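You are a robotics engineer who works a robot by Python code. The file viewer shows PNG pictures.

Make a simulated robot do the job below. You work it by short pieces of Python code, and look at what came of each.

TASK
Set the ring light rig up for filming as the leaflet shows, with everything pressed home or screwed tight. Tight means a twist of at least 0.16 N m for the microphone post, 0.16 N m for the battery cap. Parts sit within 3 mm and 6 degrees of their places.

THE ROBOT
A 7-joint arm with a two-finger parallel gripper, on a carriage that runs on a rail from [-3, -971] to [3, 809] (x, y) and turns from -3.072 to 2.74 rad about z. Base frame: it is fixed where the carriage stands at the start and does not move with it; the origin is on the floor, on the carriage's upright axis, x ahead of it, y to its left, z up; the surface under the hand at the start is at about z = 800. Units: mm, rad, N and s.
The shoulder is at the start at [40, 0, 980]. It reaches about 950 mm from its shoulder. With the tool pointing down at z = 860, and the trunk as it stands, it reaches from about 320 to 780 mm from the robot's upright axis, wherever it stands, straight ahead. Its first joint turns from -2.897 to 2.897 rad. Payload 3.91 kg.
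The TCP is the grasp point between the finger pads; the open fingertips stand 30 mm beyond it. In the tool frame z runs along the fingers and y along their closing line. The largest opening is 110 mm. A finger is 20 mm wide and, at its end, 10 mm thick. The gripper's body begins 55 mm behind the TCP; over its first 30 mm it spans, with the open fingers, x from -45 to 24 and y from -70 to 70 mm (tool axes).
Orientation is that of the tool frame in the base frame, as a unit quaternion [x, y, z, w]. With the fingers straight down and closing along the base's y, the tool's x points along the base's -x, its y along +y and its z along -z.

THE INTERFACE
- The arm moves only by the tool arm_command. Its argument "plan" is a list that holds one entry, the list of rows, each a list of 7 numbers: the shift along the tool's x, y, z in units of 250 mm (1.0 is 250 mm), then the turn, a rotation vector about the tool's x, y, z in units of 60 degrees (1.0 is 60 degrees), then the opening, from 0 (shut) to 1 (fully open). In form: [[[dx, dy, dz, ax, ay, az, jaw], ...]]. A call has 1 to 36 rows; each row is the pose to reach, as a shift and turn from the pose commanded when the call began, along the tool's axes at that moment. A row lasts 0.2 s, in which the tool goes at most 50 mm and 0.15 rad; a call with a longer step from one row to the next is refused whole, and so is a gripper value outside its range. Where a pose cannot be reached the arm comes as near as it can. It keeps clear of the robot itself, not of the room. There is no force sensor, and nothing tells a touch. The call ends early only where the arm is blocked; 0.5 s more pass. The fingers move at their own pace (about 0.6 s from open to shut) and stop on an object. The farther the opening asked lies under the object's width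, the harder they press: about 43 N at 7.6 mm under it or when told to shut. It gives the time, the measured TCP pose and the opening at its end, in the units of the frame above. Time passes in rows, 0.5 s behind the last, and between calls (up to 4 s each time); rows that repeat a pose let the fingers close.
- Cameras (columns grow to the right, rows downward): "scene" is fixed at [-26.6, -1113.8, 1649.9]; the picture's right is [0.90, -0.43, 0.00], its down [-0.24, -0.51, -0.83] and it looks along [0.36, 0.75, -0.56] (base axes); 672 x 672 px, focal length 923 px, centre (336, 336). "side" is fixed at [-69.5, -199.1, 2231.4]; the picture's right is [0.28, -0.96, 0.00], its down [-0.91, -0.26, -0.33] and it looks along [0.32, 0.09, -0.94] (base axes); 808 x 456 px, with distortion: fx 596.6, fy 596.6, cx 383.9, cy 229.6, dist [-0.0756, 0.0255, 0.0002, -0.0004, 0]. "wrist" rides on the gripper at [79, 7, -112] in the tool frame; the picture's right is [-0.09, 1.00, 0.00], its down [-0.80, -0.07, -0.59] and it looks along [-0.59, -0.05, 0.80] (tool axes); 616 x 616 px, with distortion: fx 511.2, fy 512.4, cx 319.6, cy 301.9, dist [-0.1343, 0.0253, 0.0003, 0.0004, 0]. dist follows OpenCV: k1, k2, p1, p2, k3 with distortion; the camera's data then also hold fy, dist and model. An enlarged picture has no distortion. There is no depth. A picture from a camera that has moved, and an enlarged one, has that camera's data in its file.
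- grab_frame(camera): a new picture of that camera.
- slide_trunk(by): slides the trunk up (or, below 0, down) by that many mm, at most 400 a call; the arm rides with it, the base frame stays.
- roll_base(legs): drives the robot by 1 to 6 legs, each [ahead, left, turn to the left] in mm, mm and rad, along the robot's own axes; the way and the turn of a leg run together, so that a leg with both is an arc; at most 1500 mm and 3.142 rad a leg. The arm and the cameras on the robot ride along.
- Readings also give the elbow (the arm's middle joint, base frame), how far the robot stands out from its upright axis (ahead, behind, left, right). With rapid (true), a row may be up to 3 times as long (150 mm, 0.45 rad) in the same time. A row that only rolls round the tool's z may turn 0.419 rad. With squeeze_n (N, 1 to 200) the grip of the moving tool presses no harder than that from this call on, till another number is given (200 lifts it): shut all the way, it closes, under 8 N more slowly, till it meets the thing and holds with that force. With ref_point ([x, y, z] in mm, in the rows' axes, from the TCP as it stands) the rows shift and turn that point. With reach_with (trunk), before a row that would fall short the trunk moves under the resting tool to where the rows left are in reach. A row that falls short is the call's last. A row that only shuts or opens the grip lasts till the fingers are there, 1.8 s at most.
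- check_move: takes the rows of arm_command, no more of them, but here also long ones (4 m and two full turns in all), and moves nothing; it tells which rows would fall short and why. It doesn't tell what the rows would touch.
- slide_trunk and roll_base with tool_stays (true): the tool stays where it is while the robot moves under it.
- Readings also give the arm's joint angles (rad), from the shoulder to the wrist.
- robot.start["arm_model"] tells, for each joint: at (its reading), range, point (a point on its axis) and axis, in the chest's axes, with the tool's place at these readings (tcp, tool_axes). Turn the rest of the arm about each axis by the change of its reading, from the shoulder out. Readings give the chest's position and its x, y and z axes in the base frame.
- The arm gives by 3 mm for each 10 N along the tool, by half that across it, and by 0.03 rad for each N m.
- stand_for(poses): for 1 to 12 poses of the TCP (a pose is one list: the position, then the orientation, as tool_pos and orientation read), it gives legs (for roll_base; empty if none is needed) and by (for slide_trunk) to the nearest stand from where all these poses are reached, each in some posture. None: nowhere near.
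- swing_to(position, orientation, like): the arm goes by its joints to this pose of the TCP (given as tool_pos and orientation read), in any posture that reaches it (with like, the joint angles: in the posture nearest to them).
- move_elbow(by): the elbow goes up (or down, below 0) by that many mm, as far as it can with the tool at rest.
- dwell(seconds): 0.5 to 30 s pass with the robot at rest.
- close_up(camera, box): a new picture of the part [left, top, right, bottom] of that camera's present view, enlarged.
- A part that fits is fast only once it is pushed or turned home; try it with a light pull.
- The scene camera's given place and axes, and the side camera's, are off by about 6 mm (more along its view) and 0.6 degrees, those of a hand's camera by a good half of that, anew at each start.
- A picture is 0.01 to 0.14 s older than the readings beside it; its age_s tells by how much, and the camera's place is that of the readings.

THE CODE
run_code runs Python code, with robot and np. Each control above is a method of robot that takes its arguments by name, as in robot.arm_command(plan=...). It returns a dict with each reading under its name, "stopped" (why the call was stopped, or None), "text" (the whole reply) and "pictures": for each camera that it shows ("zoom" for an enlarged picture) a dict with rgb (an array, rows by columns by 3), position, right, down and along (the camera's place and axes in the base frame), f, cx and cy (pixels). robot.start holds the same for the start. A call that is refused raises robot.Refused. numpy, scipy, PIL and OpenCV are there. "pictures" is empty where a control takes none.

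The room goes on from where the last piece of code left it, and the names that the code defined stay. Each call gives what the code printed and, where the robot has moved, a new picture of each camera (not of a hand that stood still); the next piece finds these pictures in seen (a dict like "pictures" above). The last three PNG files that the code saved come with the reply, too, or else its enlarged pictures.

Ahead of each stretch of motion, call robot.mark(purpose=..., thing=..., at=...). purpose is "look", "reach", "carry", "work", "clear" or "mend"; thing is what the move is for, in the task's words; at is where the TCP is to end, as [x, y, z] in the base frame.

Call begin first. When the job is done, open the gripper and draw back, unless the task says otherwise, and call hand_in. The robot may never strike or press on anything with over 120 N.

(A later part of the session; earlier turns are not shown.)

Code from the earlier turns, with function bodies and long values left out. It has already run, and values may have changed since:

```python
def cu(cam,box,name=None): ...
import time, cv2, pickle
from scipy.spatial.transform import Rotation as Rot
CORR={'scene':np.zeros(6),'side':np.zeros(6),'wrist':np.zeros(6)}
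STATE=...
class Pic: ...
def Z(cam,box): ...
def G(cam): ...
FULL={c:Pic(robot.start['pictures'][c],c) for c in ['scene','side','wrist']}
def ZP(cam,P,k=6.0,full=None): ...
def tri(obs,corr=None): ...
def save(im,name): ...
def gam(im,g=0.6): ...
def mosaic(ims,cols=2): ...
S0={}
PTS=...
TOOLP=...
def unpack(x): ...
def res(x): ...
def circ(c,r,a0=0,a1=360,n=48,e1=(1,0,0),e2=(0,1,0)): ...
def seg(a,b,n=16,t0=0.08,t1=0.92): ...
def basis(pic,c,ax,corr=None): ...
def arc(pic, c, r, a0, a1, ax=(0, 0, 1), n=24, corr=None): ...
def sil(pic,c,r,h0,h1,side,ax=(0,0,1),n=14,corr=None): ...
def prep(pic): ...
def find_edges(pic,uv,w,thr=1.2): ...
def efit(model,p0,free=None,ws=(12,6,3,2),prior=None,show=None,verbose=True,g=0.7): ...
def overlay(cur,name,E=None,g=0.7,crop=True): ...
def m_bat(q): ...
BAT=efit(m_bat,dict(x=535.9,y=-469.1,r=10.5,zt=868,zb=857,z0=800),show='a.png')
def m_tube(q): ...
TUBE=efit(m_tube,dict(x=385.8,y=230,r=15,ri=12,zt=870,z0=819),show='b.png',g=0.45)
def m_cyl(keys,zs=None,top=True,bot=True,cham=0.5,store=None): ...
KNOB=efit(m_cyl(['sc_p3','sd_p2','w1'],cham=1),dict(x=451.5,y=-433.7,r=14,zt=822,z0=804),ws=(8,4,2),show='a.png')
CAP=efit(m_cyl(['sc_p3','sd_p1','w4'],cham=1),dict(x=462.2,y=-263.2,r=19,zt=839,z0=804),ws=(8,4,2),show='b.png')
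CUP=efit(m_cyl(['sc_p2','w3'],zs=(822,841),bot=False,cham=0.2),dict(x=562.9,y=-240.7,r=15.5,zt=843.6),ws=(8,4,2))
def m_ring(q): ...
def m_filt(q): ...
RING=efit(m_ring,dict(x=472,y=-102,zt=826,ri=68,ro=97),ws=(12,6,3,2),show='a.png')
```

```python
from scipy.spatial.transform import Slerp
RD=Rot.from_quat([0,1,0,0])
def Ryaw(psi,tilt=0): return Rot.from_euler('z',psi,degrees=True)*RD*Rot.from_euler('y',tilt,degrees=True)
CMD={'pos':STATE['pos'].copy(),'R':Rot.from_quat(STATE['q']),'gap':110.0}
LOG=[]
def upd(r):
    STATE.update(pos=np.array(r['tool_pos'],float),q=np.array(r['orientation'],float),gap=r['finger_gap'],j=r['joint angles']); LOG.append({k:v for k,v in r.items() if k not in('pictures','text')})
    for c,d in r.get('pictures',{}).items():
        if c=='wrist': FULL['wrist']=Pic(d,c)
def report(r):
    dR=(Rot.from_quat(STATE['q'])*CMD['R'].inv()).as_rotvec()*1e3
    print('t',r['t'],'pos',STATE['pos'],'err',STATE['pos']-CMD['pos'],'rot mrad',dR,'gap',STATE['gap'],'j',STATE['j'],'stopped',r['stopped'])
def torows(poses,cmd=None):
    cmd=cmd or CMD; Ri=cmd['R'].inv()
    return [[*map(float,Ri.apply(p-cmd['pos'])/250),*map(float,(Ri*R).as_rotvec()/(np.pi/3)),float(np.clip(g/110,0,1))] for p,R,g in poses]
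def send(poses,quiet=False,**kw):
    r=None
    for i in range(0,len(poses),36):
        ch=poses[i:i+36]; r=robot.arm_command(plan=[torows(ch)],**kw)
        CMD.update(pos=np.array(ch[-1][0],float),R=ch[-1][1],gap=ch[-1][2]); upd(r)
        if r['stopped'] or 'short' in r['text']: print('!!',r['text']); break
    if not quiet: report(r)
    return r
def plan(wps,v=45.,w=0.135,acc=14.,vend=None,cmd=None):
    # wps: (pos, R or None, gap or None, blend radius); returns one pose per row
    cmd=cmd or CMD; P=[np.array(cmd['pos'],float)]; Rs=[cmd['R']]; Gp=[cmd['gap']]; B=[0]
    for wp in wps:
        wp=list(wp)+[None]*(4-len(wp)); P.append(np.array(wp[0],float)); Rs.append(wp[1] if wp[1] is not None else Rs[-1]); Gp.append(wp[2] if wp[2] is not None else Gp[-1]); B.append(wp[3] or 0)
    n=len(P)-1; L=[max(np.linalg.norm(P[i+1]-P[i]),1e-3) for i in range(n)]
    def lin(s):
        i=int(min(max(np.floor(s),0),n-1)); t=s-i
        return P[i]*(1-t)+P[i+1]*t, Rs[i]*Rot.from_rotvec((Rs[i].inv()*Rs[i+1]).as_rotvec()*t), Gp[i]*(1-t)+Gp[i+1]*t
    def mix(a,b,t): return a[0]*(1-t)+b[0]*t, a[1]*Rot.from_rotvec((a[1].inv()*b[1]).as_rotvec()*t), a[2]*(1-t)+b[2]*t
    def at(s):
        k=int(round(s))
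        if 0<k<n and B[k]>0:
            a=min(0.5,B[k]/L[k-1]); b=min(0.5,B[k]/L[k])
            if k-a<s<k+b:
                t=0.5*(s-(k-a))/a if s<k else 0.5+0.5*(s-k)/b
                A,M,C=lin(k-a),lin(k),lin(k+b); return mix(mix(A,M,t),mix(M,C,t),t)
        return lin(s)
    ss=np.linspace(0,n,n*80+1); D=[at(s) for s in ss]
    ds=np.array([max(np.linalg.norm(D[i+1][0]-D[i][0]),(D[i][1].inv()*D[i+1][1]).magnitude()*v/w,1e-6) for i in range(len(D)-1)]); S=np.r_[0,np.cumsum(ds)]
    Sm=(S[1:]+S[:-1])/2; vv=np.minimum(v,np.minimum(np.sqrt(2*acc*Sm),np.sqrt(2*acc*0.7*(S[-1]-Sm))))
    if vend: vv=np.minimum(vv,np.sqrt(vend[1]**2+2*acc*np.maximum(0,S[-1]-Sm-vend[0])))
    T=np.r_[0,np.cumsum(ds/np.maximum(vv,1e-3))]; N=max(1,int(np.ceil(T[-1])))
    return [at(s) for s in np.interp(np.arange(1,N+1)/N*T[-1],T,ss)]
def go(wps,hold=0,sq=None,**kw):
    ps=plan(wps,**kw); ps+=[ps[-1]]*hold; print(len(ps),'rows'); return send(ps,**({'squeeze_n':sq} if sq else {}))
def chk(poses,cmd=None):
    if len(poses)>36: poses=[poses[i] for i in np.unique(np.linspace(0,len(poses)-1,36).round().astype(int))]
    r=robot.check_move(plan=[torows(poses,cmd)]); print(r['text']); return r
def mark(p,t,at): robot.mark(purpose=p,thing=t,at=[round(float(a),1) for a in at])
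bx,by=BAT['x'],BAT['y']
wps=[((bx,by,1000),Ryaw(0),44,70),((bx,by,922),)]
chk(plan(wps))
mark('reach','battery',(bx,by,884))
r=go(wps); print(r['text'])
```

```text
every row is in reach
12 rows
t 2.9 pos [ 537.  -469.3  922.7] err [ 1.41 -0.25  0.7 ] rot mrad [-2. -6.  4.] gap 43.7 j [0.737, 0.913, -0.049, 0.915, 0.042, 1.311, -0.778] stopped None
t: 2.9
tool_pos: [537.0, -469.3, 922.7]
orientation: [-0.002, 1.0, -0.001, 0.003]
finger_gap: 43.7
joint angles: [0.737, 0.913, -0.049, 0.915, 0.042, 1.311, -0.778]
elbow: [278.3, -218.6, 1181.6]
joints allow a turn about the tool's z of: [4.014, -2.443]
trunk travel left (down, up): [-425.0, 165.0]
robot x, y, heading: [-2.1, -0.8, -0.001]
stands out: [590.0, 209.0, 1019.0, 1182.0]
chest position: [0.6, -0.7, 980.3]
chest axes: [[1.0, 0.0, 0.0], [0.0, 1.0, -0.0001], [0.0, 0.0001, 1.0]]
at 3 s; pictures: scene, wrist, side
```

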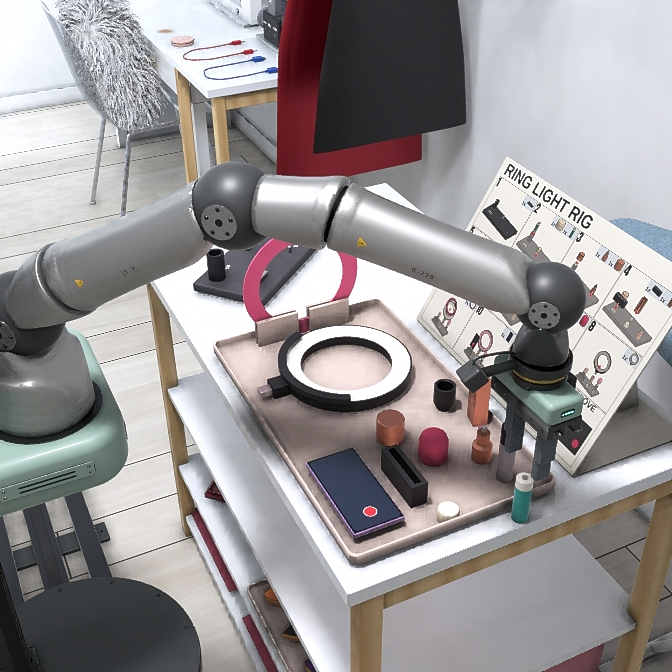

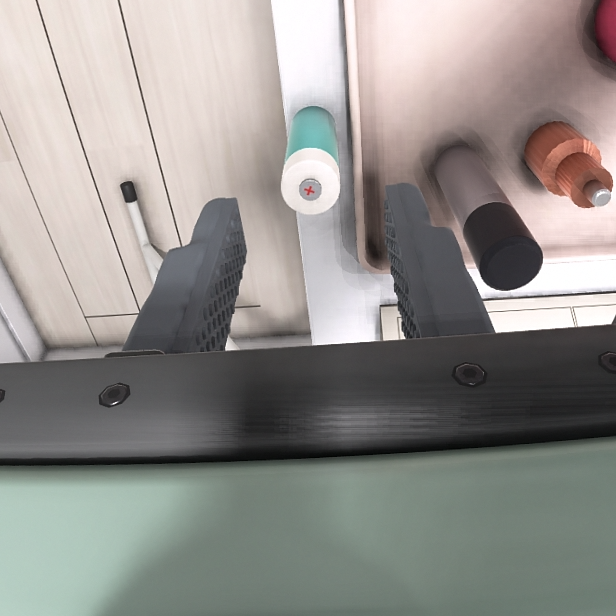

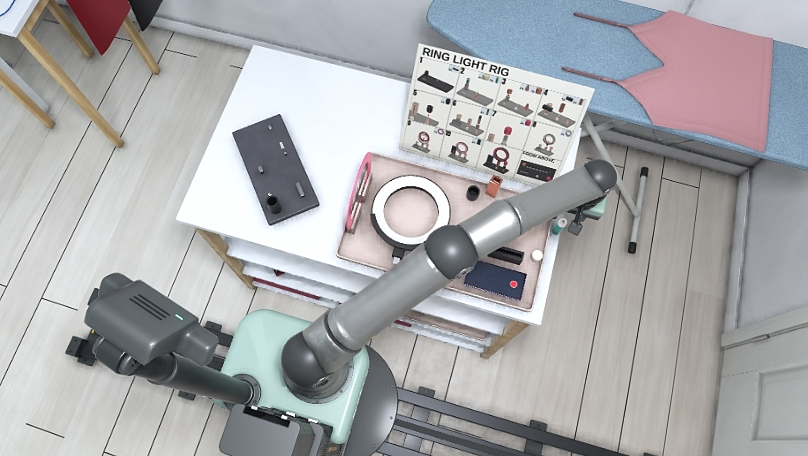

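```python
w0=Pic(robot.start['pictures']['wrist'],'wrist'); RM=RD.as_matrix().T@w0.R0; PM=RD.as_matrix().T@(w0.p0-np.array(robot.start['tool_pos'])); print(RM,PM)
def toolpose():
    w=G('wrist'); FULL['wrist']=w; R=w.R0@RM.T; STATE['q']=Rot.from_matrix(R).as_quat(); w.tR=R
    return w,R,w.p0-R@PM
w,R,p=toolpose(); print(p,STATE['pos'],(Rot.from_matrix(R)*CMD['R'].inv()).as_rotvec()*1e3)
S1={}
S1['wb']=Z('wrist',[250,100,372,222]); S1['wm']=Z('wrist',[425,110,616,301]); S1['wf']=Z('wrist',[195,110,415,330]); S1['sc']=Z('scene',[470,400,582,512])
S1['sd_r']=Z('side',[330,160,500,256]); S1['sd_c']=Z('side',[430,160,565,236])
def m_bat1(q):
    p=S1['wb']; c=np.array([q['x'],q['y'],0])
    return [(p,sil(p,c,q['r'],805,862,s)) for s in (-1,1)]+[(p,arc(p,c+[0,0,q['zb']],q['r'],-70,70)),(p,arc(p,c+[0,0,q['zt']],q['r']-0.2,110,250)),(p,arc(p,c+[0,0,q['z0']],q['r']-0.2,-70,70))]
overlay(m_bat1(BAT),'a.png')
q=efit(m_bat1,BAT,ws=(20,10,4,2),show='b.png')
save(mosaic([S1['wm'],S1['sc'],S1['wf']],3),'c.png')
```

```text
[[-0.09 -0.8  -0.59]
 [ 1.   -0.07 -0.05]
 [ 0.   -0.59  0.8 ]] [  79.4    5.9 -111.5]
[ 535.94 -468.    923.07] [ 537.  -469.3  922.7] [-0.35 -4.6   4.3 ]
x=1382.86(±4847.78) y=-587.02(±673.77) r=129.23(±679.61) zt=-1029.50(±10870.61) zb=-1178.47(±11654.30) z0=-1847.46(±15170.55) | n 72 med 0.24
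at 3 s; pictures: a.png, b.png
```

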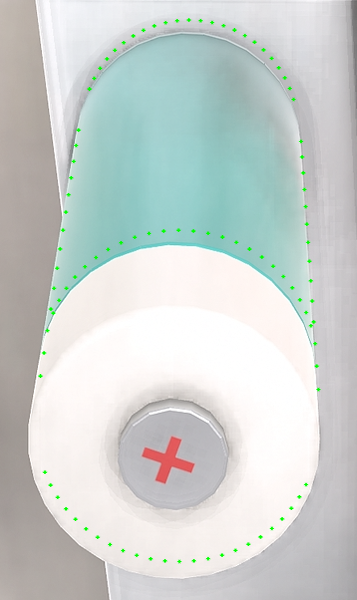

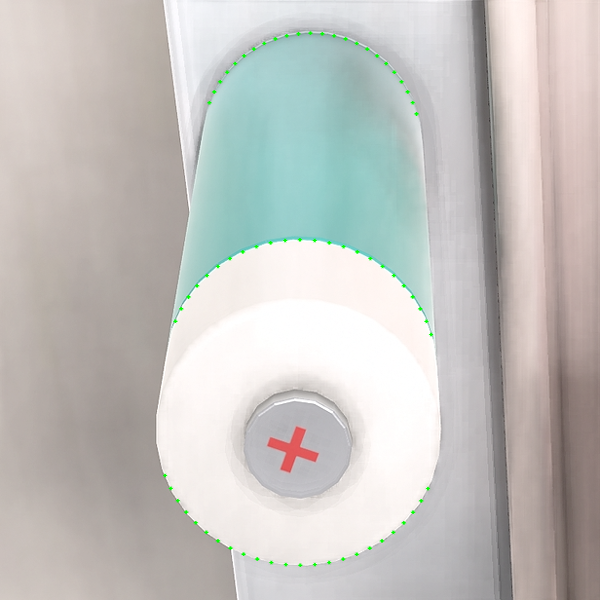

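```python
DELTA={}; STOP=[0]
for p in list(S0.values())+[w0]: p.stop=0
for p in S1.values(): p.stop=1
STOP[0]=1
_oldinit=Pic.__init__
def _init(s,d,cam): _oldinit(s,d,cam); s.stop=STOP[0]
Pic.__init__=_init
def _pose(s,corr=None):
    c=(corr or CORR)[s.cam]
    R=s.R0@Rot.from_rotvec(c[3:]*1e-3).as_matrix(); p=s.p0+s.R0@c[:3]
    if s.cam=='wrist' and getattr(s,'stop',None) in DELTA:
        d=DELTA[s.stop]; R=Rot.from_rotvec(d[3:]*1e-3).as_matrix()@R; p=p+d[:3]
    return R,p
Pic.pose=_pose
PM=np.array([79.,7.,-112.])
WST={0:w0,1:w}; w.stop=1; READ={0:np.array(robot.start['tool_pos']),1:STATE['pos'].copy()}; GAP={0:110.1,1:43.7}
def tool(stop=None):
    stop=STOP[0] if stop is None else stop; ww=WST[stop]; R=ww.R0@RM.T; p=ww.p0.copy()
    if stop in DELTA: d=DELTA[stop]; R=Rot.from_rotvec(d[3:]*1e-3).as_matrix()@R; p=p+d[:3]
    return p-R@PM,R
def T2W(P,stop=None): p,R=tool(stop); return p+np.asarray(P,float)@R.T
def W2T(P,stop=None): p,R=tool(stop); return (np.asarray(P,float)-p)@R
def newstop():
    STOP[0]+=1; ww=G('wrist'); FULL['wrist']=ww; WST[STOP[0]]=ww; READ[STOP[0]]=STATE['pos'].copy(); GAP[STOP[0]]=STATE['gap']
    p,R=tool(); print('stop',STOP[0],'tool(cam)',p,'-cmd',p-CMD['pos'],'read-cam',STATE['pos']-p,'rot-cmd mrad',(Rot.from_matrix(R)*CMD['R'].inv()).as_rotvec()*1e3); return STOP[0]
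print(tool(0)[0],tool(1)[0])
q=efit(m_bat1,BAT,free=['x','y'],ws=(20,10,4,2)); print(W2T([q['x'],q['y'],860]))
save(S1['wm'],'a.png'); save(S1['sc'],'b.png'); save(S1['wf'],'c.png')
```

```text
[ 442.3 -214.4 1063.3] [ 535.54 -469.1   922.57]
x=536.84(±0.03) y=-469.19(±0.02) | n 82 med 0.85
[-1.   -0.07 62.57]
at 3 s; pictures: a.png, b.png, c.png
```

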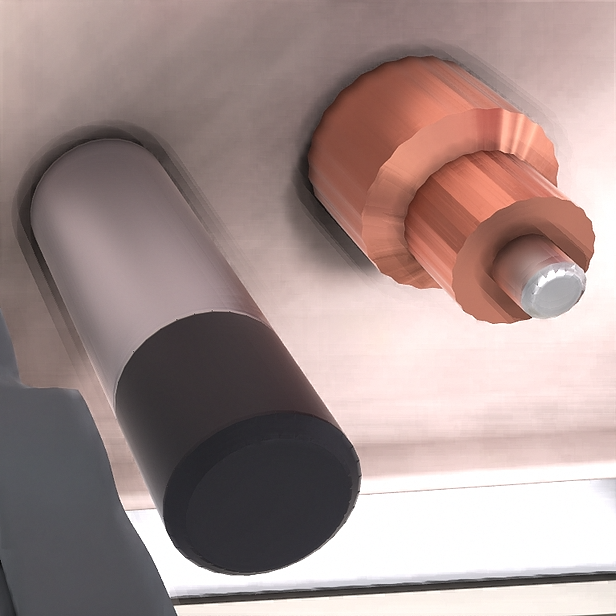

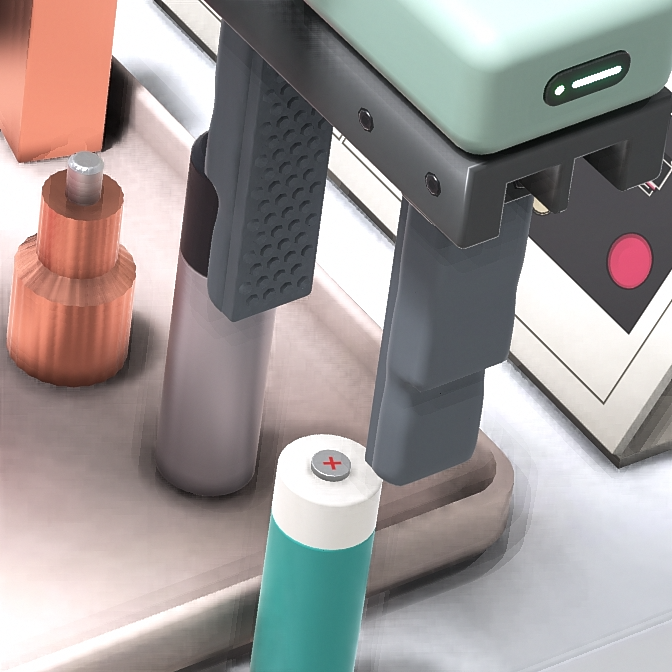

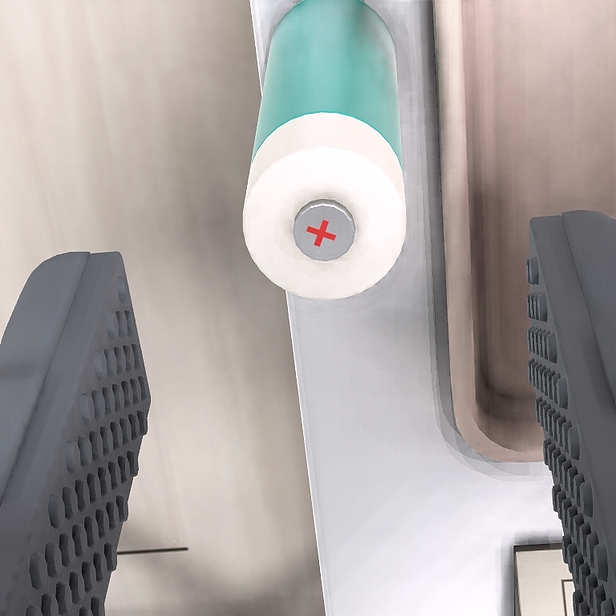

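```python
OBJ={}; MEAS={}
def add(key,obj,model,ws=(10,5,2.5),free=None,show=None,g=0.7,wt=1.0,verbose=False):
    q=efit(model,OBJ[obj],free=free,ws=ws,show=show,g=g,verbose=verbose,prior={k:(OBJ[obj][k],1.5) for k in (free or OBJ[obj])})
    E=[]
    for (pic,P),(e,n,ok) in zip(model(q),efit.E):
        r=((pic.proj(P)-e)*n).sum(1); E.append((e,n,ok&(abs(r)<2.0)))
    MEAS[key]=(obj,model,E,wt); return q
C3=lambda q,z=0: np.array([q['x'],q['y'],z])
def bat_m(pics,bot=True):
    def m(q):
        o=[]
        for p in pics:
            o+=[(p,sil(p,C3(q),q['r'],825,853,s)) for s in (-1,1)]+[(p,arc(p,C3(q,q['zb']),q['r'],-70,70))]
            o+=[(p,arc(p,C3(q,q['zt']),q['rt'],110,250))]
            if bot: o+=[(p,arc(p,C3(q,q['z0']),q['r']-0.2,-70,70))]
        return o
    return m
def mic_m(pics):
    def m(q):
        o=[]
        for p in pics:
            o+=[(p,sil(p,C3(q),q['r'],812,885,s,n=20)) for s in (-1,1)]+[(p,arc(p,C3(q,q['zb']),q['r'],-70,70)),(p,arc(p,C3(q,q['z0']),q['r']-0.4,-60,60)),(p,arc(p,C3(q,q['zt']),q['r']-1.5,140,220,n=12))]
        return o
    return m
def post_m(pics):
    def m(q):
        o=[]
        for p in pics:
            o+=[(p,sil(p,C3(q),q['r'],q['z0']+2,q['z0']+19,s,n=8)) for s in (-1,1)]+[(p,arc(p,C3(q,q['z0']),q['r'],-70,70)),(p,arc(p,C3(q,q['z2']),q['r2'],-80,80)),(p,arc(p,C3(q,q['zt']),q['r3'],120,240,n=12))]
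        return o
    return m
def rect(q,z,L,W,dx=0,dy=0):
    a=np.radians(q['yaw']); u=np.array([np.cos(a),np.sin(a),0]); v=np.array([-np.sin(a),np.cos(a),0]); c=C3(q,z)+u*dx+v*dy
    return [c+u*L/2*s+v*W/2*t for s,t in ((1,1),(-1,1),(-1,-1),(1,-1))]
def boxedges(p,top,bot,bottom=True,inner=True,n=12):
    # visible edges of a box with corner lists top/bot (counter-clockwise seen from top)
    cam=p.pose()[1]; ctr=(np.mean(top,0)+np.mean(bot,0))/2; vis=[]
    for i in range(4):
        m=(top[i]+top[(i+1)%4]+bot[i]+bot[(i+1)%4])/4; vis.append((cam-m)@(m-ctr)>0)
    o=[]
    for i in range(4):
        j=(i+1)%4
        if inner or not vis[i]: o.append((p,seg(top[i],top[j],n)))
        if vis[i] and bottom: o.append((p,seg(bot[i],bot[j],n)))
        if vis[i]!=vis[i-1]: o.append((p,seg(top[i],bot[i],n)))
    return o
def box_m(pics,**kw):
    return lambda q: sum([boxedges(p,rect(q,q['zt'],q['L'],q['W']),rect(q,q['z0'],q['L'],q['W']),**kw) for p in pics],[])
OBJ['bat']=dict(x=535.8,y=-469.05,r=10.4,rt=10.2,zt=867.8,zb=855,z0=799.4)
OBJ['mic']=dict(x=558,y=-402,r=10.9,zt=892.7,zb=868,z0=803.5)
OBJ['post']=dict(x=552,y=-356.2,r=13.45,z0=803.7,z2=847,r2=8.8,zt=857,r3=3.3)
OBJ['hold']=dict(x=431.4,y=-356.7,yaw=89.7,L=82,W=23.6,zt=839.1,z0=803.8)
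OBJ['col']=dict(x=590.1,y=-286.9,yaw=76.3,L=27.7,W=20.5,zt=883.4,z0=803.8)
OBJ['phone']=dict(x=363.5,y=-346.6,yaw=89.8,L=143.5,W=69.5,zt=818.7,z0=810)
OBJ['ring']=dict(RING); OBJ['cap']=dict(CAP); OBJ['knob']=dict(KNOB); OBJ['cup']=dict(CUP); OBJ['tube']=dict(TUBE)
for k in ('sc_p1','sd_p1'): add('bat'+k,'bat',bat_m([S0[k]]),free=['x','y'])
add('batwb','bat',bat_m([S1['wb']]),free=['x','y','zt','z0'],ws=(20,10,4,2.5))
ims=[]
q=efit(mic_m([S0['sc_p1'],S0['sd_p1']]),OBJ['mic'],ws=(12,6,2.5)); OBJ['mic']=q
q=efit(post_m([S0['sc_p1'],S0['sd_p1']]),OBJ['post'],ws=(12,6,2.5)); OBJ['post']=q
add('mic0','mic',mic_m([S0['sc_p1'],S0['sd_p1']])); add('post0','post',post_m([S0['sc_p1'],S0['sd_p1']]))
add('mic1','mic',mic_m([S1['wm']]),free=['x','y','zt','zb'],ws=(15,8,4,2.5)); c1=efit.cur
add('post1','post',post_m([S1['wm']]),free=['x','y','zt','z2'],ws=(15,8,4,2.5)); overlay(c1+efit.cur+mic_m([S0['sc_p1']])(OBJ['mic'])+post_m([S0['sc_p1']])(OBJ['post']),'a.png')
add('hold0','hold',box_m([S0['sc_p3'],S0['sd_p2'],S0['w1']],inner=False),ws=(5,2.5),show='b.png',verbose=True)
add('col0','col',box_m([S0['sc_p2'],S1['sd_c'],S0['w3']],inner=False),ws=(5,2.5),show='c.png',verbose=True)
```

```text
x=557.92(±0.06) y=-402.01(±0.06) r=10.84(±0.04) zt=892.71(±0.12) zb=865.42(±0.11) z0=802.91(±0.12) | n 200 med 0.28
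x=552.05(±0.08) y=-356.07(±0.09) r=13.52(±0.06) z0=803.48(±0.15) z2=848.35(±0.19) r2=9.01(±0.13) zt=848.40(±0.36) r3=8.91(±0.24) | n 152 med 0.21
x=431.15(±0.04) y=-356.82(±0.06) yaw=89.79(±0.07) L=82.30(±0.13) W=23.54(±0.09) zt=839.45(±0.13) z0=803.82(±0.11) | n 223 med 0.24
x=589.85(±0.05) y=-286.86(±0.03) yaw=76.05(±0.22) L=27.76(±0.07) W=20.55(±0.13) zt=883.52(±0.12) z0=804.14(±0.19) | n 219 med 0.36
at 3 s; pictures: a.png, b.png, c.png
```

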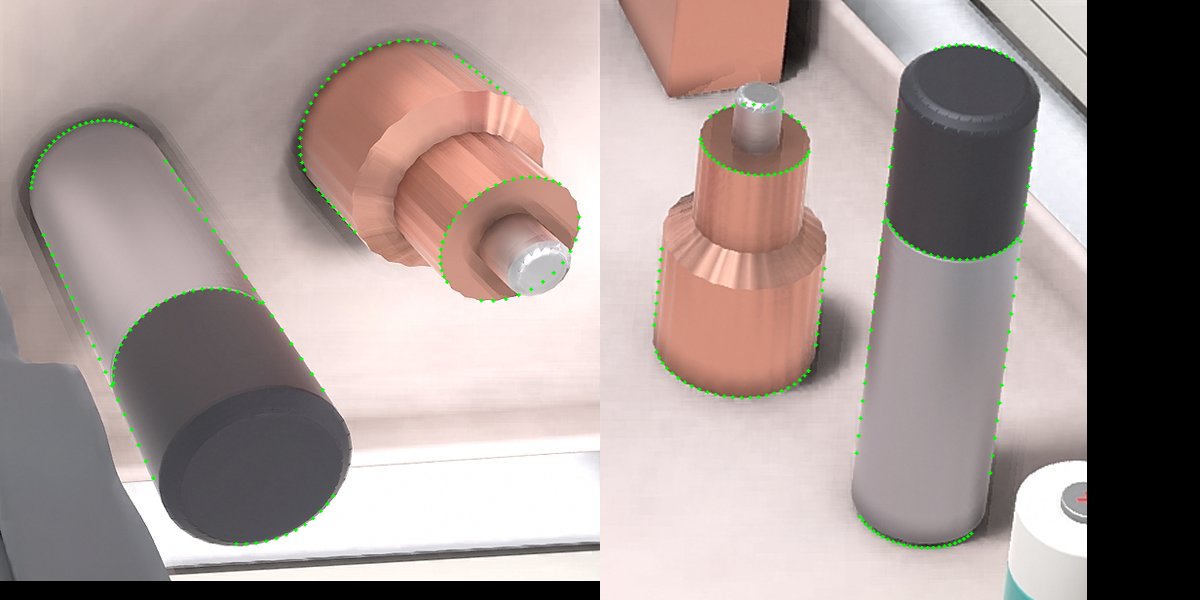

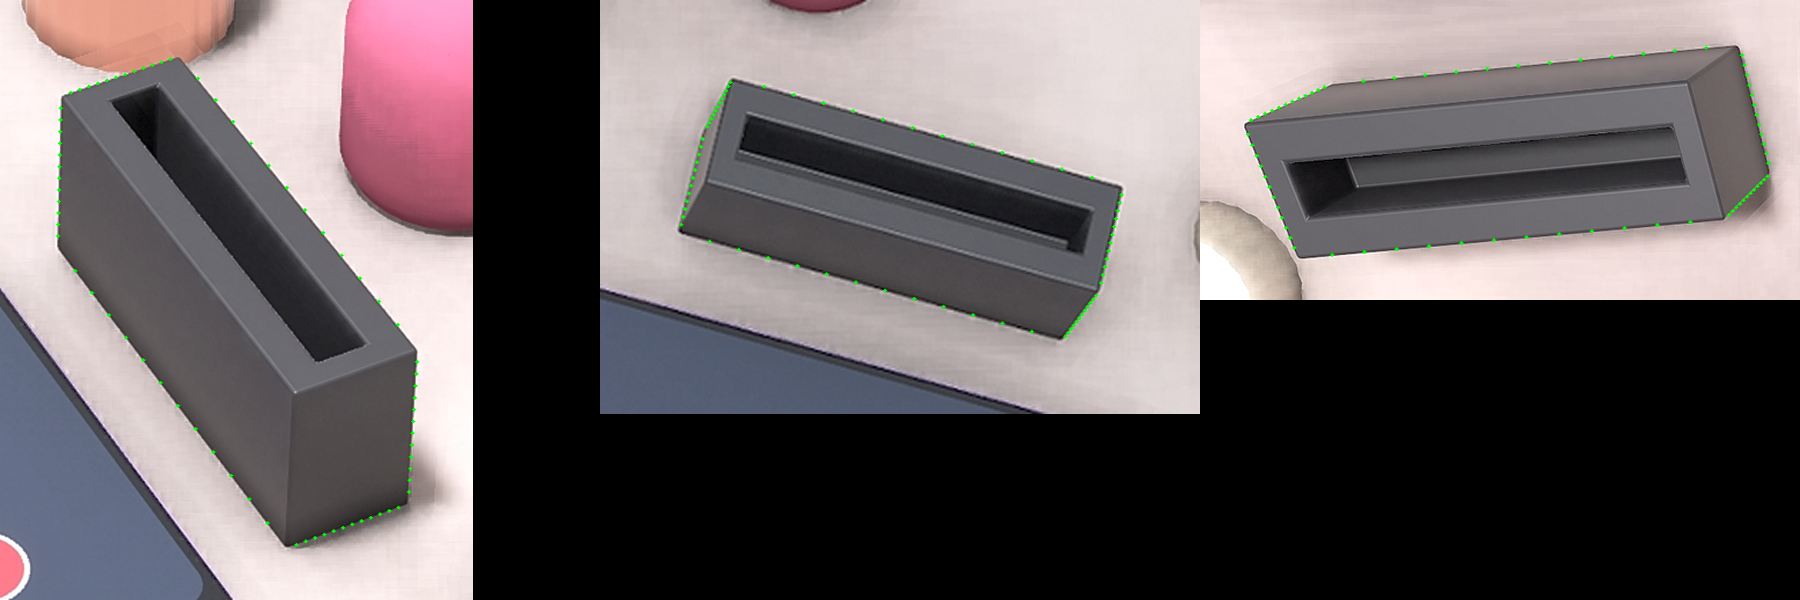

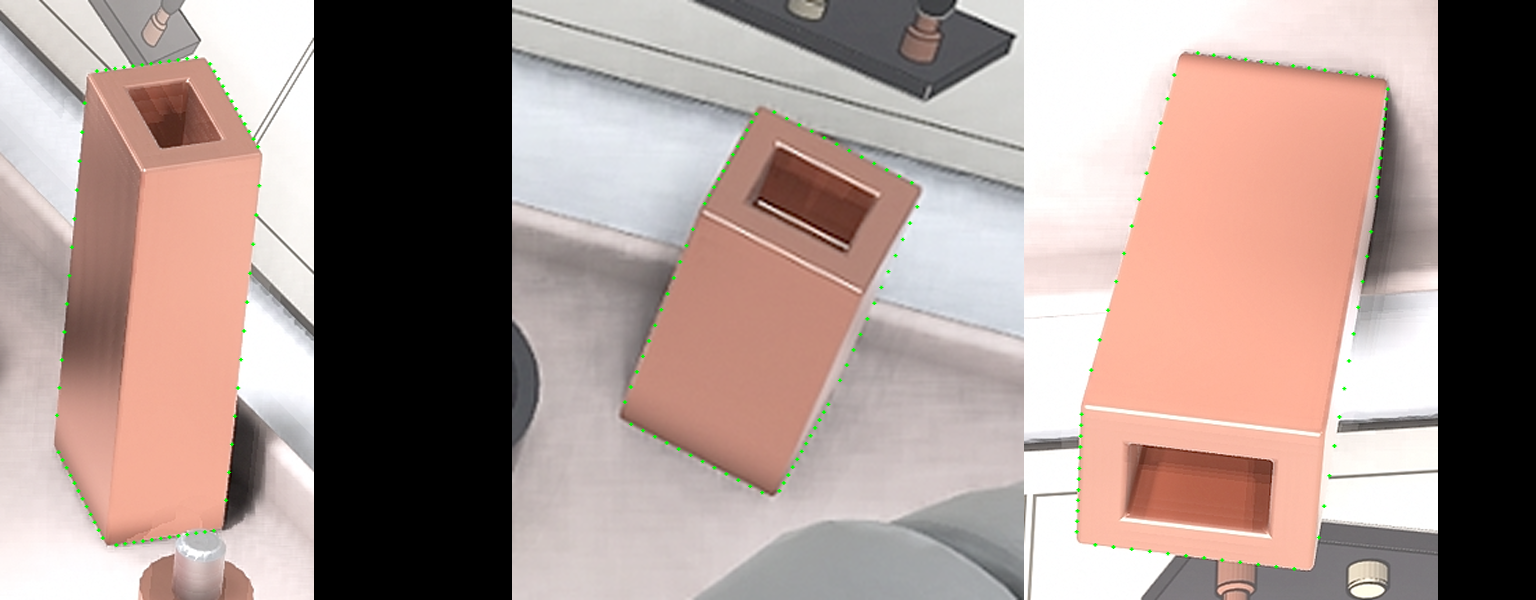

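```python
def post_m(pics):
    def m(q):
        o=[]
        for p in pics:
            o+=[(p,sil(p,C3(q),q['r'],q['z0']+2,q['z0']+19,s,n=8)) for s in (-1,1)]+[(p,arc(p,C3(q,q['z0']),q['r'],-70,70)),(p,arc(p,C3(q,q['z2']),q['r2'],-115,115))]
        return o
    return m
OBJ['post']=dict(x=552.05,y=-356.07,r=13.5,z0=803.5,z2=848.3,r2=9.0)
add('post0','post',post_m([S0['sc_p1'],S0['sd_p1']])); add('post1','post',post_m([S1['wm']]),free=['x','y','z2'],ws=(15,8,4,2.5))
add('cap0','cap',m_cyl(['sc_p3','sd_p1','w4'],cham=1),ws=(4,2.5),wt=0.5); add('cup0','cup',m_cyl(['sc_p2','w3',S1['sd_c']],zs=(822,841),bot=False,cham=0.2),ws=(4,2.5))
add('tube0','tube',m_tube,ws=(4,2.5),wt=0.7)
def ring_m(pics): return lambda q:[(p,circ(C3(q,q['zt']),q['ri'],a,a+85,n=16)) for p in pics for a in (0,90,180,270)]
OBJ['ring']=dict(x=474,y=-102.8,zt=824,ri=69.6)
add('ring0','ring',ring_m([S0['sc_r'],S0['w_r'],S1['sd_r']]),ws=(4,2.5),verbose=True)
# hand-picked points: (pic, uv) lists; tool-frame points: (pic, tool xyz, uv, sigma mm)
PP={n:[(S0[k],uv) for k,uv in PTS[n]] for n in ('bat','dot','pA','pB','pC','pD','peg','shaft','bl')}
PP['bat']+=[(S1['wf'],(321,232.5)),(S1['sc'],(331.5,463))]
PX={n:tri(v)[0] for n,v in PP.items()}
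TP=[(S0[k],tp,uv,0.35 if S0[k].cam=='wrist' else 0.8) for k,tp,uv in TOOLP[:6]]
TP+=[(S1['wf'],(10,-22.45,30),(122,251),0.35),(S1['wf'],(-10,-22.45,30),(151,399),0.5),(S1['wf'],(10,22.45,30),(529,217),0.35),(S1['wf'],(-10,22.45,30),(529,366),0.5),(S1['sc'],(10,22.45,30),(234,322),0.6),(S1['sc'],(-10,22.45,30),(313,303),0.6)]
EXTRA=[]  # extra residual functions: (deps, fn)
DS=[0.3,0.8]
def gfit(iters=4,verbose=True):
    blocks=[]  # (deps, fn)
    def depp(p): return [('c',p.cam)]+([('d',p.stop)] if p.cam=='wrist' else [])
    for key,(obj,model,E,wt) in MEAS.items():
        cur=model(OBJ[obj]); deps={('o',obj)}
        for p,P in cur: deps|=set(depp(p))
        if obj.startswith('T'): deps|={('pm',)}|{('d',p.stop) for p,P in cur}
        W=[]
        for (p,P),(e,n,ok) in zip(cur,E):
            mmpx=np.linalg.norm(P.mean(0)-p.p0)/p.f; W.append(wt*mmpx/np.hypot(0.12,0.5*mmpx)/np.sqrt(max(1,len(P)/2.5)))
        blocks.append((deps,lambda obj=obj,model=model,E=E,W=W: np.concatenate([(((p.proj(P)-e)*n).sum(1))[ok]*w for (p,P),(e,n,ok),w in zip(model(OBJ[obj]),E,W)]),key))
    for n,v in PP.items():
        deps={('x',n)}
        for p,uv in v: deps|=set(depp(p))
        blocks.append((deps,lambda n=n,v=v: np.concatenate([(p.proj(PX[n])-uv)/np.hypot(1.2,0.15*p.f/np.linalg.norm(PX[n]-p.p0)) for p,uv in v]),'pt '+n))
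    for p,tp,uv,sg in TP:
        blocks.append(({('c',p.cam),('d',p.stop),('pm',)},lambda p=p,tp=tp,uv=uv,sg=sg:(p.proj(T2W(tp,p.stop))-uv)*np.linalg.norm(T2W(tp,p.stop)-p.p0)/p.f/sg,'tp'))
    for k,sp,sr in (('scene',6,8),('side',6,8),('wrist',3.5,5)): blocks.append(({('c',k)},lambda k=k,sp=sp,sr=sr:CORR[k]/np.array([sp,sp,1.5*sp,sr,sr,sr]),'prior'))
    blocks.append(({('pm',)},lambda:(PM-[79,7,-112])/0.3,'pm'))
    blocks+=[(d,f,'extra') for d,f in EXTRA]
    stops=sorted({d[1] for b in blocks for d in b[0] if d[0]=='d'})
    for s_ in stops:
        DELTA.setdefault(s_,np.zeros(6)); blocks.append(({('d',s_)},lambda s_=s_:DELTA[s_]/np.repeat(DS,3),'delta'))
    V=[]
    for dep in sorted({d for b in blocks for d in b[0]},key=str):
        if dep[0]=='c': V+=[(dep,CORR[dep[1]],i) for i in range(6)]
        elif dep[0]=='d': V+=[(dep,DELTA[dep[1]],i) for i in range(6)]
        elif dep[0]=='x': V+=[(dep,PX[dep[1]],i) for i in range(3)]
        elif dep[0]=='pm': V+=[(dep,PM,i) for i in range(3)]
        else: V+=[(dep,OBJ[dep[1]],k) for k in OBJ[dep[1]]]
    for it in range(iters):
        r0=[b[1]() for b in blocks]; off=np.r_[0,np.cumsum([len(r) for r in r0])]; J=np.zeros((off[-1],len(V)))
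        for j,(dep,cont,k) in enumerate(V):
            cont[k]+=0.01
            for i,b in enumerate(blocks):
                if dep in b[0]: J[off[i]:off[i+1],j]=(b[1]()-r0[i])/0.01
            cont[k]-=0.01
        r=np.concatenate(r0); w=1/np.sqrt(1+(r/1.5)**2)
        for i,b in enumerate(blocks):
            if b[2] in('prior','pm','delta'): w[off[i]:off[i+1]]=1
        Jw=J*w[:,None]; H=Jw.T@Jw+np.eye(len(V))*1e-3; dx=-np.linalg.solve(H,Jw.T@(r*w))
        for (dep,cont,k),d in zip(V,dx): cont[k]+=d
    sd=np.sqrt(np.diag(np.linalg.inv(H))); gfit.sd={(dep,k):e for (dep,cont,k),e in zip(V,sd)}
    if verbose:
        for k in CORR: print(k,CORR[k],np.array([gfit.sd[(('c',k),i)] for i in range(6)]))
        print('PM',PM,'step',abs(dx).max().round(3)); print({s_:DELTA[s_] for s_ in stops[-6:]})
        print({b[2]:round(float(np.sqrt(np.mean(b[1]()**2))),2) for b in blocks if b[2] not in('prior','pm','delta','tp','extra') and len(b[1]())})
def pr(*names):
    for n in names: print(n,' '.join(f"{k}={v:.2f}" for k,v in OBJ[n].items()))
EXTRA.append(({('o',k) for k in('hold','col','post','cap')},lambda:np.array([OBJ[k]['z0']-OBJ['hold']['z0'] for k in('col','post','cap')])/0.3))
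t0=time.time(); gfit(); print(time.time()-t0); pr(*OBJ); print(PX)
print(W2T(C3(OBJ['bat'],860)))
```

```text
x=473.94(±0.12) y=-102.37(±0.15) zt=823.80(±0.16) ri=69.81(±0.07) | n 193 med 0.47
scene [ 4.    2.87 -4.23 -7.24 -2.39 10.08] [1.73 1.46 1.75 1.12 1.44 1.14]
side [-1.16  3.33  8.28  2.02 -4.19 -4.06] [2.45 2.25 2.07 1.49 1.58 1.42]
wrist [ 2.79  4.64  1.7  -1.94 -3.16 -1.5 ] [0.38 0.38 0.46 1.18 1.25 1.32]
PM [  78.97    7.01 -112.  ] step 0.139
{0: array([ 0.05, -0.1 ,  0.22, -0.31, -0.37,  0.17]), 1: array([-0.05,  0.1 , -0.2 ,  0.2 ,  0.39, -0.23])}
{'batsc_p1': 0.31, 'batsd_p1': 0.33, 'batwb': 0.22, 'mic0': 0.29, 'post0': 0.34, 'mic1': 0.23, 'post1': 0.27, 'hold0': 0.22, 'col0': 0.3, 'cap0': 0.24, 'cup0': 0.53, 'tube0': 0.25, 'ring0': 0.16, 'pt bat': 0.46, 'pt dot': 0.11, 'pt pA': 0.52, 'pt pB': 0.88, 'pt pC': 0.3, 'pt pD': 0.4, 'pt peg': 0.31, 'pt shaft': 0.1, 'pt bl': 1.31}
3.3549368381500244
bat x=535.83 y=-470.38 r=10.39 rt=10.25 zt=868.05 zb=855.30 z0=799.76
mic x=557.95 y=-403.50 r=10.89 zt=893.19 zb=865.90 z0=803.43
post x=551.97 y=-357.73 r=13.49 z0=803.99 z2=848.77 r2=8.98
hold x=431.22 y=-358.35 yaw=89.81 L=82.31 W=23.54 zt=839.54 z0=804.04
col x=589.97 y=-288.21 yaw=76.37 L=27.72 W=20.42 zt=883.44 z0=803.95
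phone x=363.50 y=-346.60 yaw=89.80 L=143.50 W=69.50 zt=818.70 z0=810.00
ring x=473.66 y=-104.36 zt=823.95 ri=69.68
cap x=462.45 y=-264.58 r=19.47 zt=837.76 z0=804.00
knob x=451.79 y=-433.57 r=14.02 zt=821.07 z0=803.91
cup x=563.28 y=-242.14 r=15.84 zt=844.07
tube x=385.14 y=227.43 r=15.31 ri=11.11 zt=869.95 z0=820.16
{'bat': array([ 535.82, -470.59,  869.63]), 'dot': array([ 363.42, -394.26,  819.48]), 'pA': array([ 329.54, -275.97,  818.16]), 'pB': array([ 397.92, -277.92,  819.74]), 'pC': array([ 398.  , -419.69,  818.9 ]), 'pD': array([ 329.  , -419.61,  818.45]), 'peg': array([471.98, 296.75, 838.36]), 'shaft': array([535.35, 253.16, 831.65]), 'bl': array([559.26, 416.38, 818.62])}
[-0.15 -1.37 62.34]
at 3 s; pictures: none, as the robot has not moved
```

```python
def off(): return tool()[0]-CMD['pos']
def grip(g=0,sq=None): return send([(CMD['pos'],CMD['R'],g)],**({'squeeze_n':sq} if sq else {}))
b=OBJ['bat']; o=off(); print(o)
tgt=np.array([b['x'],b['y'],884.0])-o
ps=plan([(tgt,None,34)],v=20); ps+=[(tgt,CMD['R'],0)]
send(ps); print(STATE['gap'])
newstop(); S2={'w':Z('wrist',[250,150,390,290]),'sc':Z('scene',[470,420,582,532])}
save(mosaic([S2['w'],S2['sc']]),'a.png')
```

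```text
[-0.18  0.05  0.34]
t 4.7 pos [ 535.7 -470.7  883.3] err [-0.31 -0.27 -0.36] rot mrad [2. 0. 2.] gap 19.7 j [0.737, 0.953, -0.049, 0.948, 0.042, 1.244, -0.78] stopped None
19.7
stop 2 tool(cam) [ 536.97 -469.96  882.82] -cmd [ 0.96  0.47 -0.84] read-cam [-1.27 -0.74  0.48] rot-cmd mrad [2.97 2.02 3.93]
at 5 s; pictures: scene, wrist, side, a.png
```

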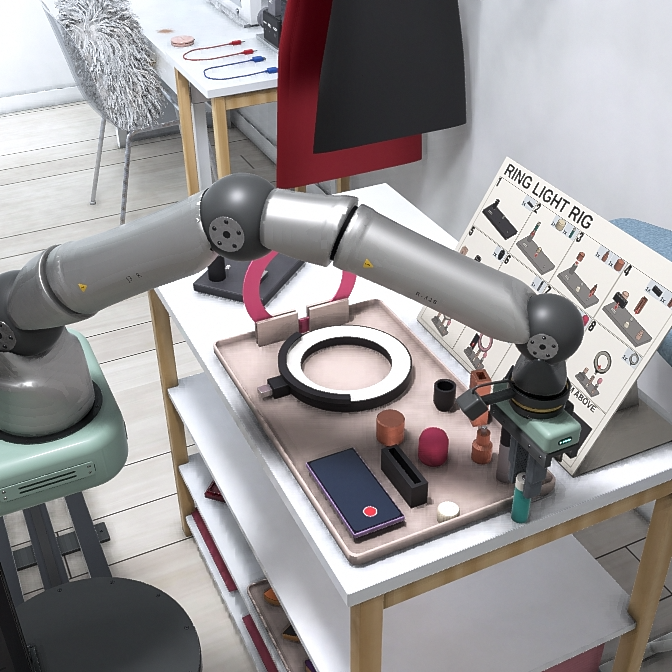

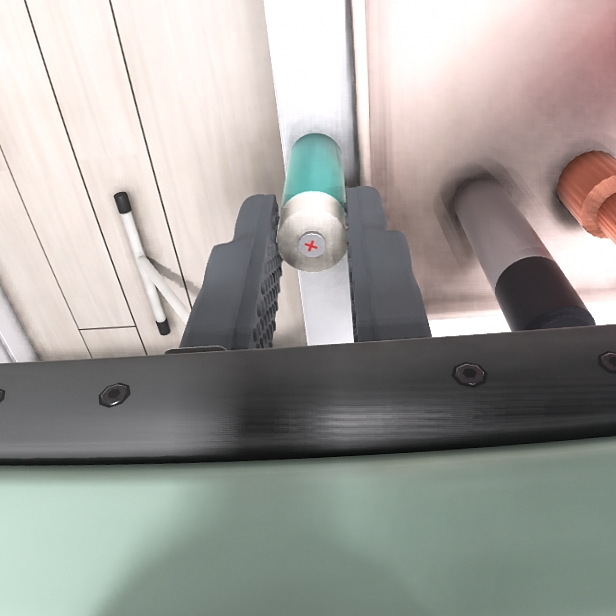

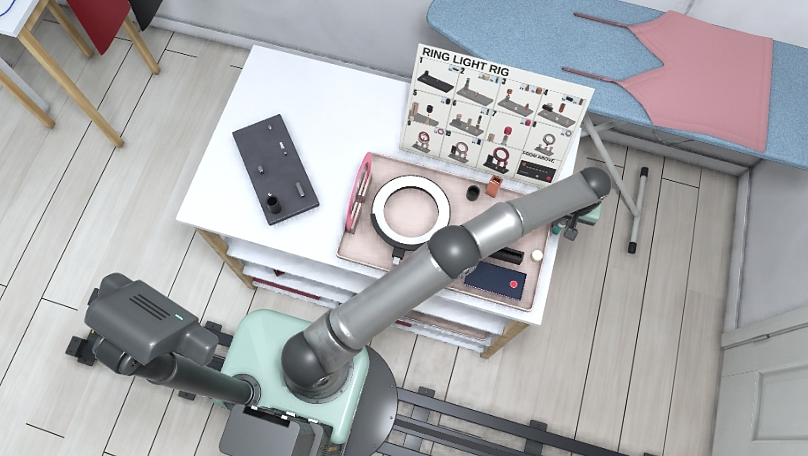

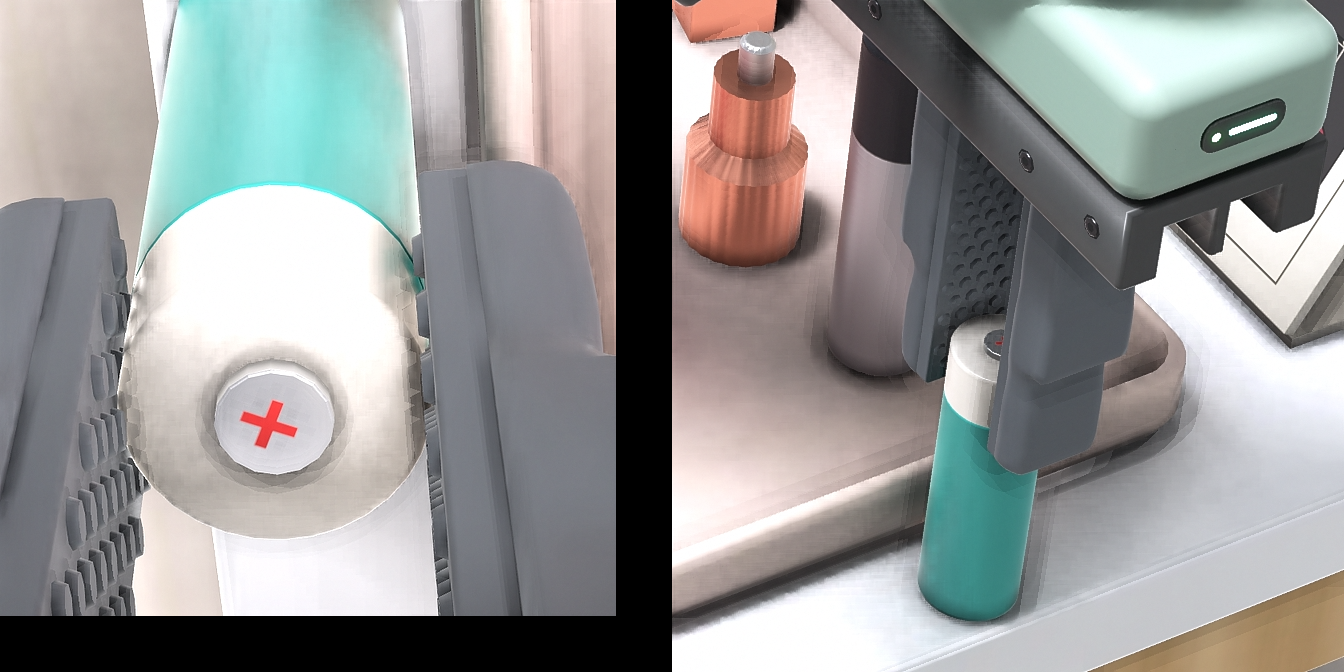

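```python
S2['wm']=Z('wrist',[435,140,616,321]); S2['wb']=Z('wrist',[245,125,395,275]); S2['wf']=Z('wrist',[230,160,400,330])
def mic_m2(pics): return lambda q:[c for p in pics for c in [(p,sil(p,C3(q),q['r'],812,875,s,n=20)) for s in (-1,1)]+[(p,arc(p,C3(q,q['zb']),q['r'],-70,70)),(p,arc(p,C3(q,q['z0']),q['r']-0.4,-60,60))]]
add('mic2','mic',mic_m2([S2['wm']]),free=['x','y','zb'],ws=(20,10,4,2.5),verbose=True); c1=efit.cur
def post_m2(pics): return lambda q:[c for p in pics for c in [(p,sil(p,C3(q),q['r'],q['z0']+2,q['z0']+19,-1,n=8)),(p,arc(p,C3(q,q['z0']),q['r'],-80,30))]]
add('post2','post',post_m2([S2['wm']]),free=['x','y'],ws=(20,10,4,2.5),verbose=True); c1+=efit.cur
OBJ['bat2']=dict(OBJ['bat'])
add('bat2','bat2',bat_m([S2['wb']]),free=['x','y','zt','z0'],ws=(20,10,4,2.5),verbose=True); c1+=efit.cur
add('bat2s','bat2',lambda q:[c for p in [S2['sc']] for c in [(p,sil(p,C3(q),q['r'],805,845,s)) for s in (-1,1)]+[(p,arc(p,C3(q,q['z0']),q['r']-0.2,-70,70))]],free=['x','y'],verbose=True); c1+=efit.cur
overlay(c1,'a.png')
EXTRA.append(({('o','bat'),('o','bat2')},lambda:np.array([OBJ['bat'][k]-OBJ['bat2'][k] for k in('r','rt','zt','zb','z0')])/0.05))
DS[:]=[0.8,3.0]
CM={0:(np.array(robot.start['tool_pos']),RD),1:(np.array([BAT['x'],BAT['y'],922]),RD),2:(CMD['pos'].copy(),CMD['R'])}
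gfit(); pr('bat','bat2','mic')
for s_ in (0,1,2):
    p,R=tool(s_); print(s_,p,'-cmd',p-CM[s_][0],'-read',p-READ[s_],'rot',(Rot.from_matrix(R)*CM[s_][1].inv()).as_rotvec()*1e3,[round(gfit.sd[(('d',s_),i)],2) for i in range(6)])
save(S2['wf'],'b.png')
```

```text
x=558.69(±0.05) y=-403.05(±0.03) zb=865.55(±0.09) | n 91 med 0.31
x=552.61(±0.06) y=-357.45(±0.08) | n 27 med 0.5
x=536.47(±0.02) y=-469.85(±0.02) zt=867.76(±0.06) z0=800.64(±0.25) | n 90 med 0.4
x=536.16(±0.07) y=-469.69(±0.09) | n 51 med 0.39
scene [ 3.87  3.03 -4.59 -7.06 -2.21 10.13] [2.18 1.52 2.77 1.12 1.88 1.42]
side [-1.32  3.4   7.9   2.18 -4.14 -3.92] [2.62 2.34 3.27 1.49 1.64 1.99]
wrist [ 2.83  4.82  1.71 -0.8  -3.46 -1.29] [0.46 0.44 0.47 1.88 2.   1.77]
PM [  78.97    7.01 -112.  ] step 0.018
{0: array([ 0.02, -0.11,  0.25, -0.13, -1.47,  0.45]), 1: array([ 0.01,  0.15, -0.32,  0.16, -0.22, -0.67]), 2: array([-0.03,  0.03,  0.17, -1.5 ,  2.49, -1.  ])}
{'batsc_p1': 0.36, 'batsd_p1': 0.34, 'batwb': 0.19, 'mic0': 0.29, 'post0': 0.34, 'mic1': 0.23, 'post1': 0.27, 'hold0': 0.22, 'col0': 0.3, 'cap0': 0.24, 'cup0': 0.54, 'tube0': 0.25, 'ring0': 0.15, 'mic2': 0.21, 'post2': 0.25, 'bat2': 0.21, 'bat2s': 0.39, 'pt bat': 0.43, 'pt dot': 0.11, 'pt pA': 0.52, 'pt pB': 0.89, 'pt pC': 0.28, 'pt pD': 0.4, 'pt peg': 0.33, 'pt shaft': 0.11, 'pt bl': 1.42}
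bat x=535.96 y=-470.40 r=10.43 rt=10.26 zt=867.92 zb=855.31 z0=799.93
bat2 x=536.12 y=-470.10 r=10.43 rt=10.24 zt=867.91 zb=855.31 z0=799.95
mic x=558.13 y=-403.50 r=10.89 zt=893.12 zb=865.84 z0=803.37
0 [ 442.45 -214.49 1063.67] -cmd [-0.25 -1.19 -0.13] -read [-0.25 -1.19 -0.13] rot [-0.13 -1.47  0.45] [np.float64(0.64), np.float64(0.65), np.float64(0.57), np.float64(1.82), np.float64(1.92), np.float64(1.69)]
1 [ 535.54 -468.99  922.26] -cmd [-0.05  0.05  0.26] -read [-1.46  0.31 -0.44] rot [-0.19 -4.82  3.63] [np.float64(0.55), np.float64(0.54), np.float64(0.5), np.float64(1.8), np.float64(1.9), np.float64(1.78)]
2 [ 536.65 -470.18  882.81] -cmd [ 0.64  0.25 -0.86] -read [ 0.95  0.52 -0.49] rot [1.47 4.51 2.92] [np.float64(0.56), np.float64(0.55), np.float64(0.54), np.float64(1.87), np.float64(2.02), np.float64(1.9)]
at 5 s; pictures: a.png, b.png
```

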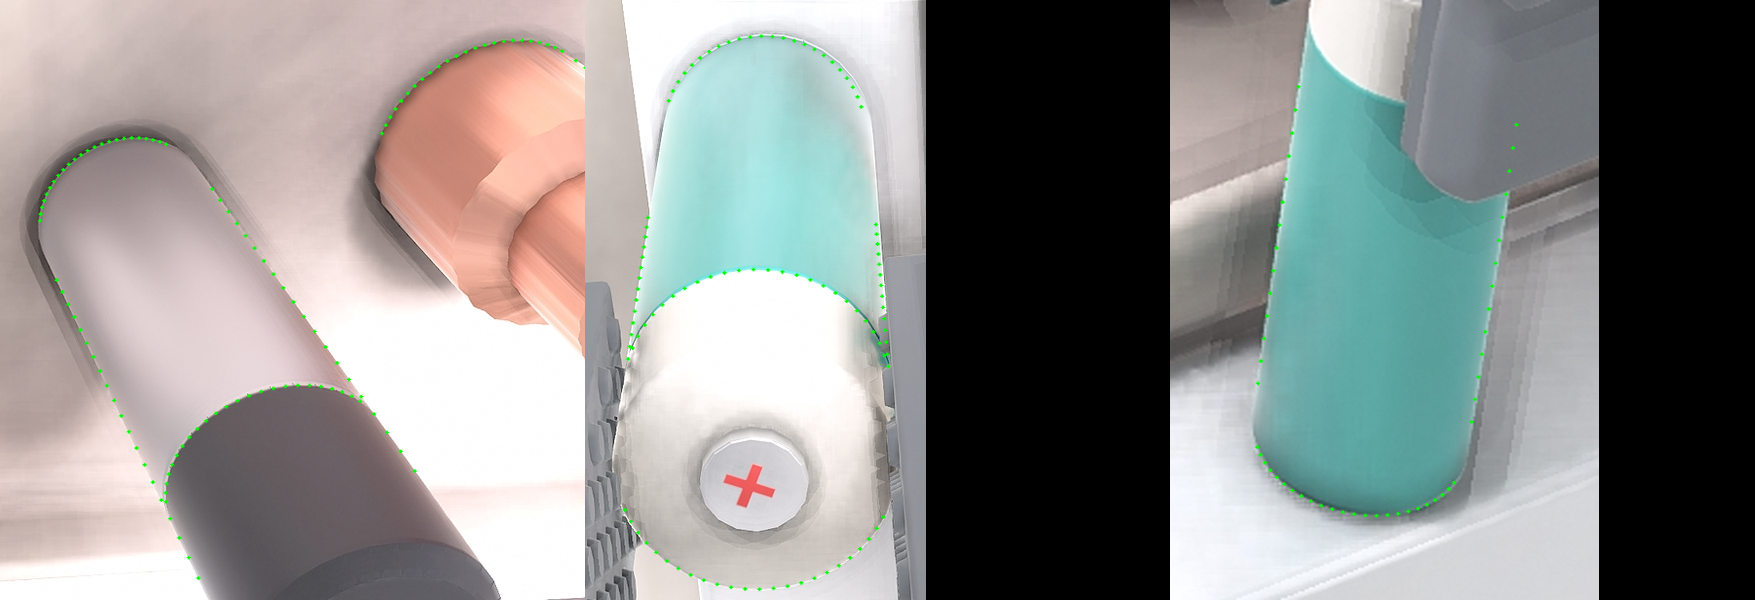

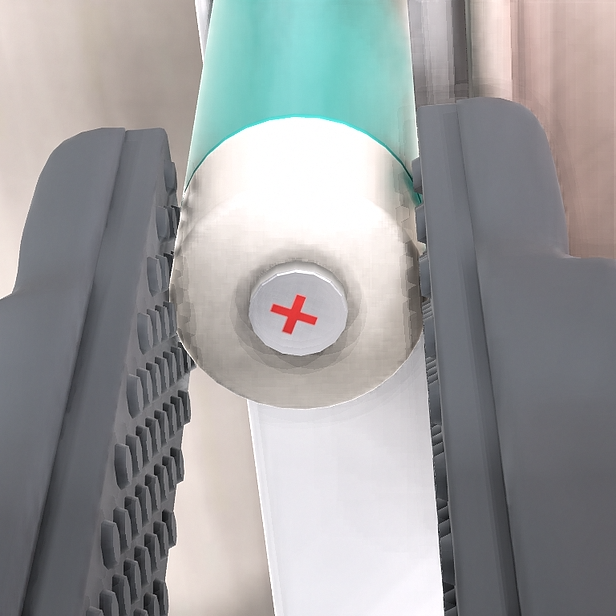

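```python
DS[:]=[0.25,1.2]; gfit(verbose=False)
t=OBJ['tube']; p=CMD['pos']
hover=np.array([t['x'],t['y'],870+14+83.0])
wps=[((p[0],p[1],1010),None,None,60),((450,-130,1125),None,None,120),((395,150,1125),None,None,70),((t['x'],t['y'],1050),None,None,40),(hover,)]
ps=plan(wps); chk(ps); print(min(q[0][2] for q in ps if -10<q[0][1]<70)-84)
mark('carry','battery',(t['x'],t['y'],903))
send(ps); newstop()
```

```text
every row is in reach
1041.0
t 10.1 pos [385.  226.7 967.4] err [ 0.03 -0.7   0.4 ] rot mrad [2. 0. 2.] gap 19.7 j [-0.141, 0.18, 0.482, 2.023, -0.098, 0.962, 0.67] stopped None
stop 3 tool(cam) [386.01 225.92 967.31] -cmd [ 1.04 -1.48  0.31] read-cam [-1.01  0.78  0.09] rot-cmd mrad [4.21 3.37 3.28]
at 10 s; pictures: scene, wrist, side
```

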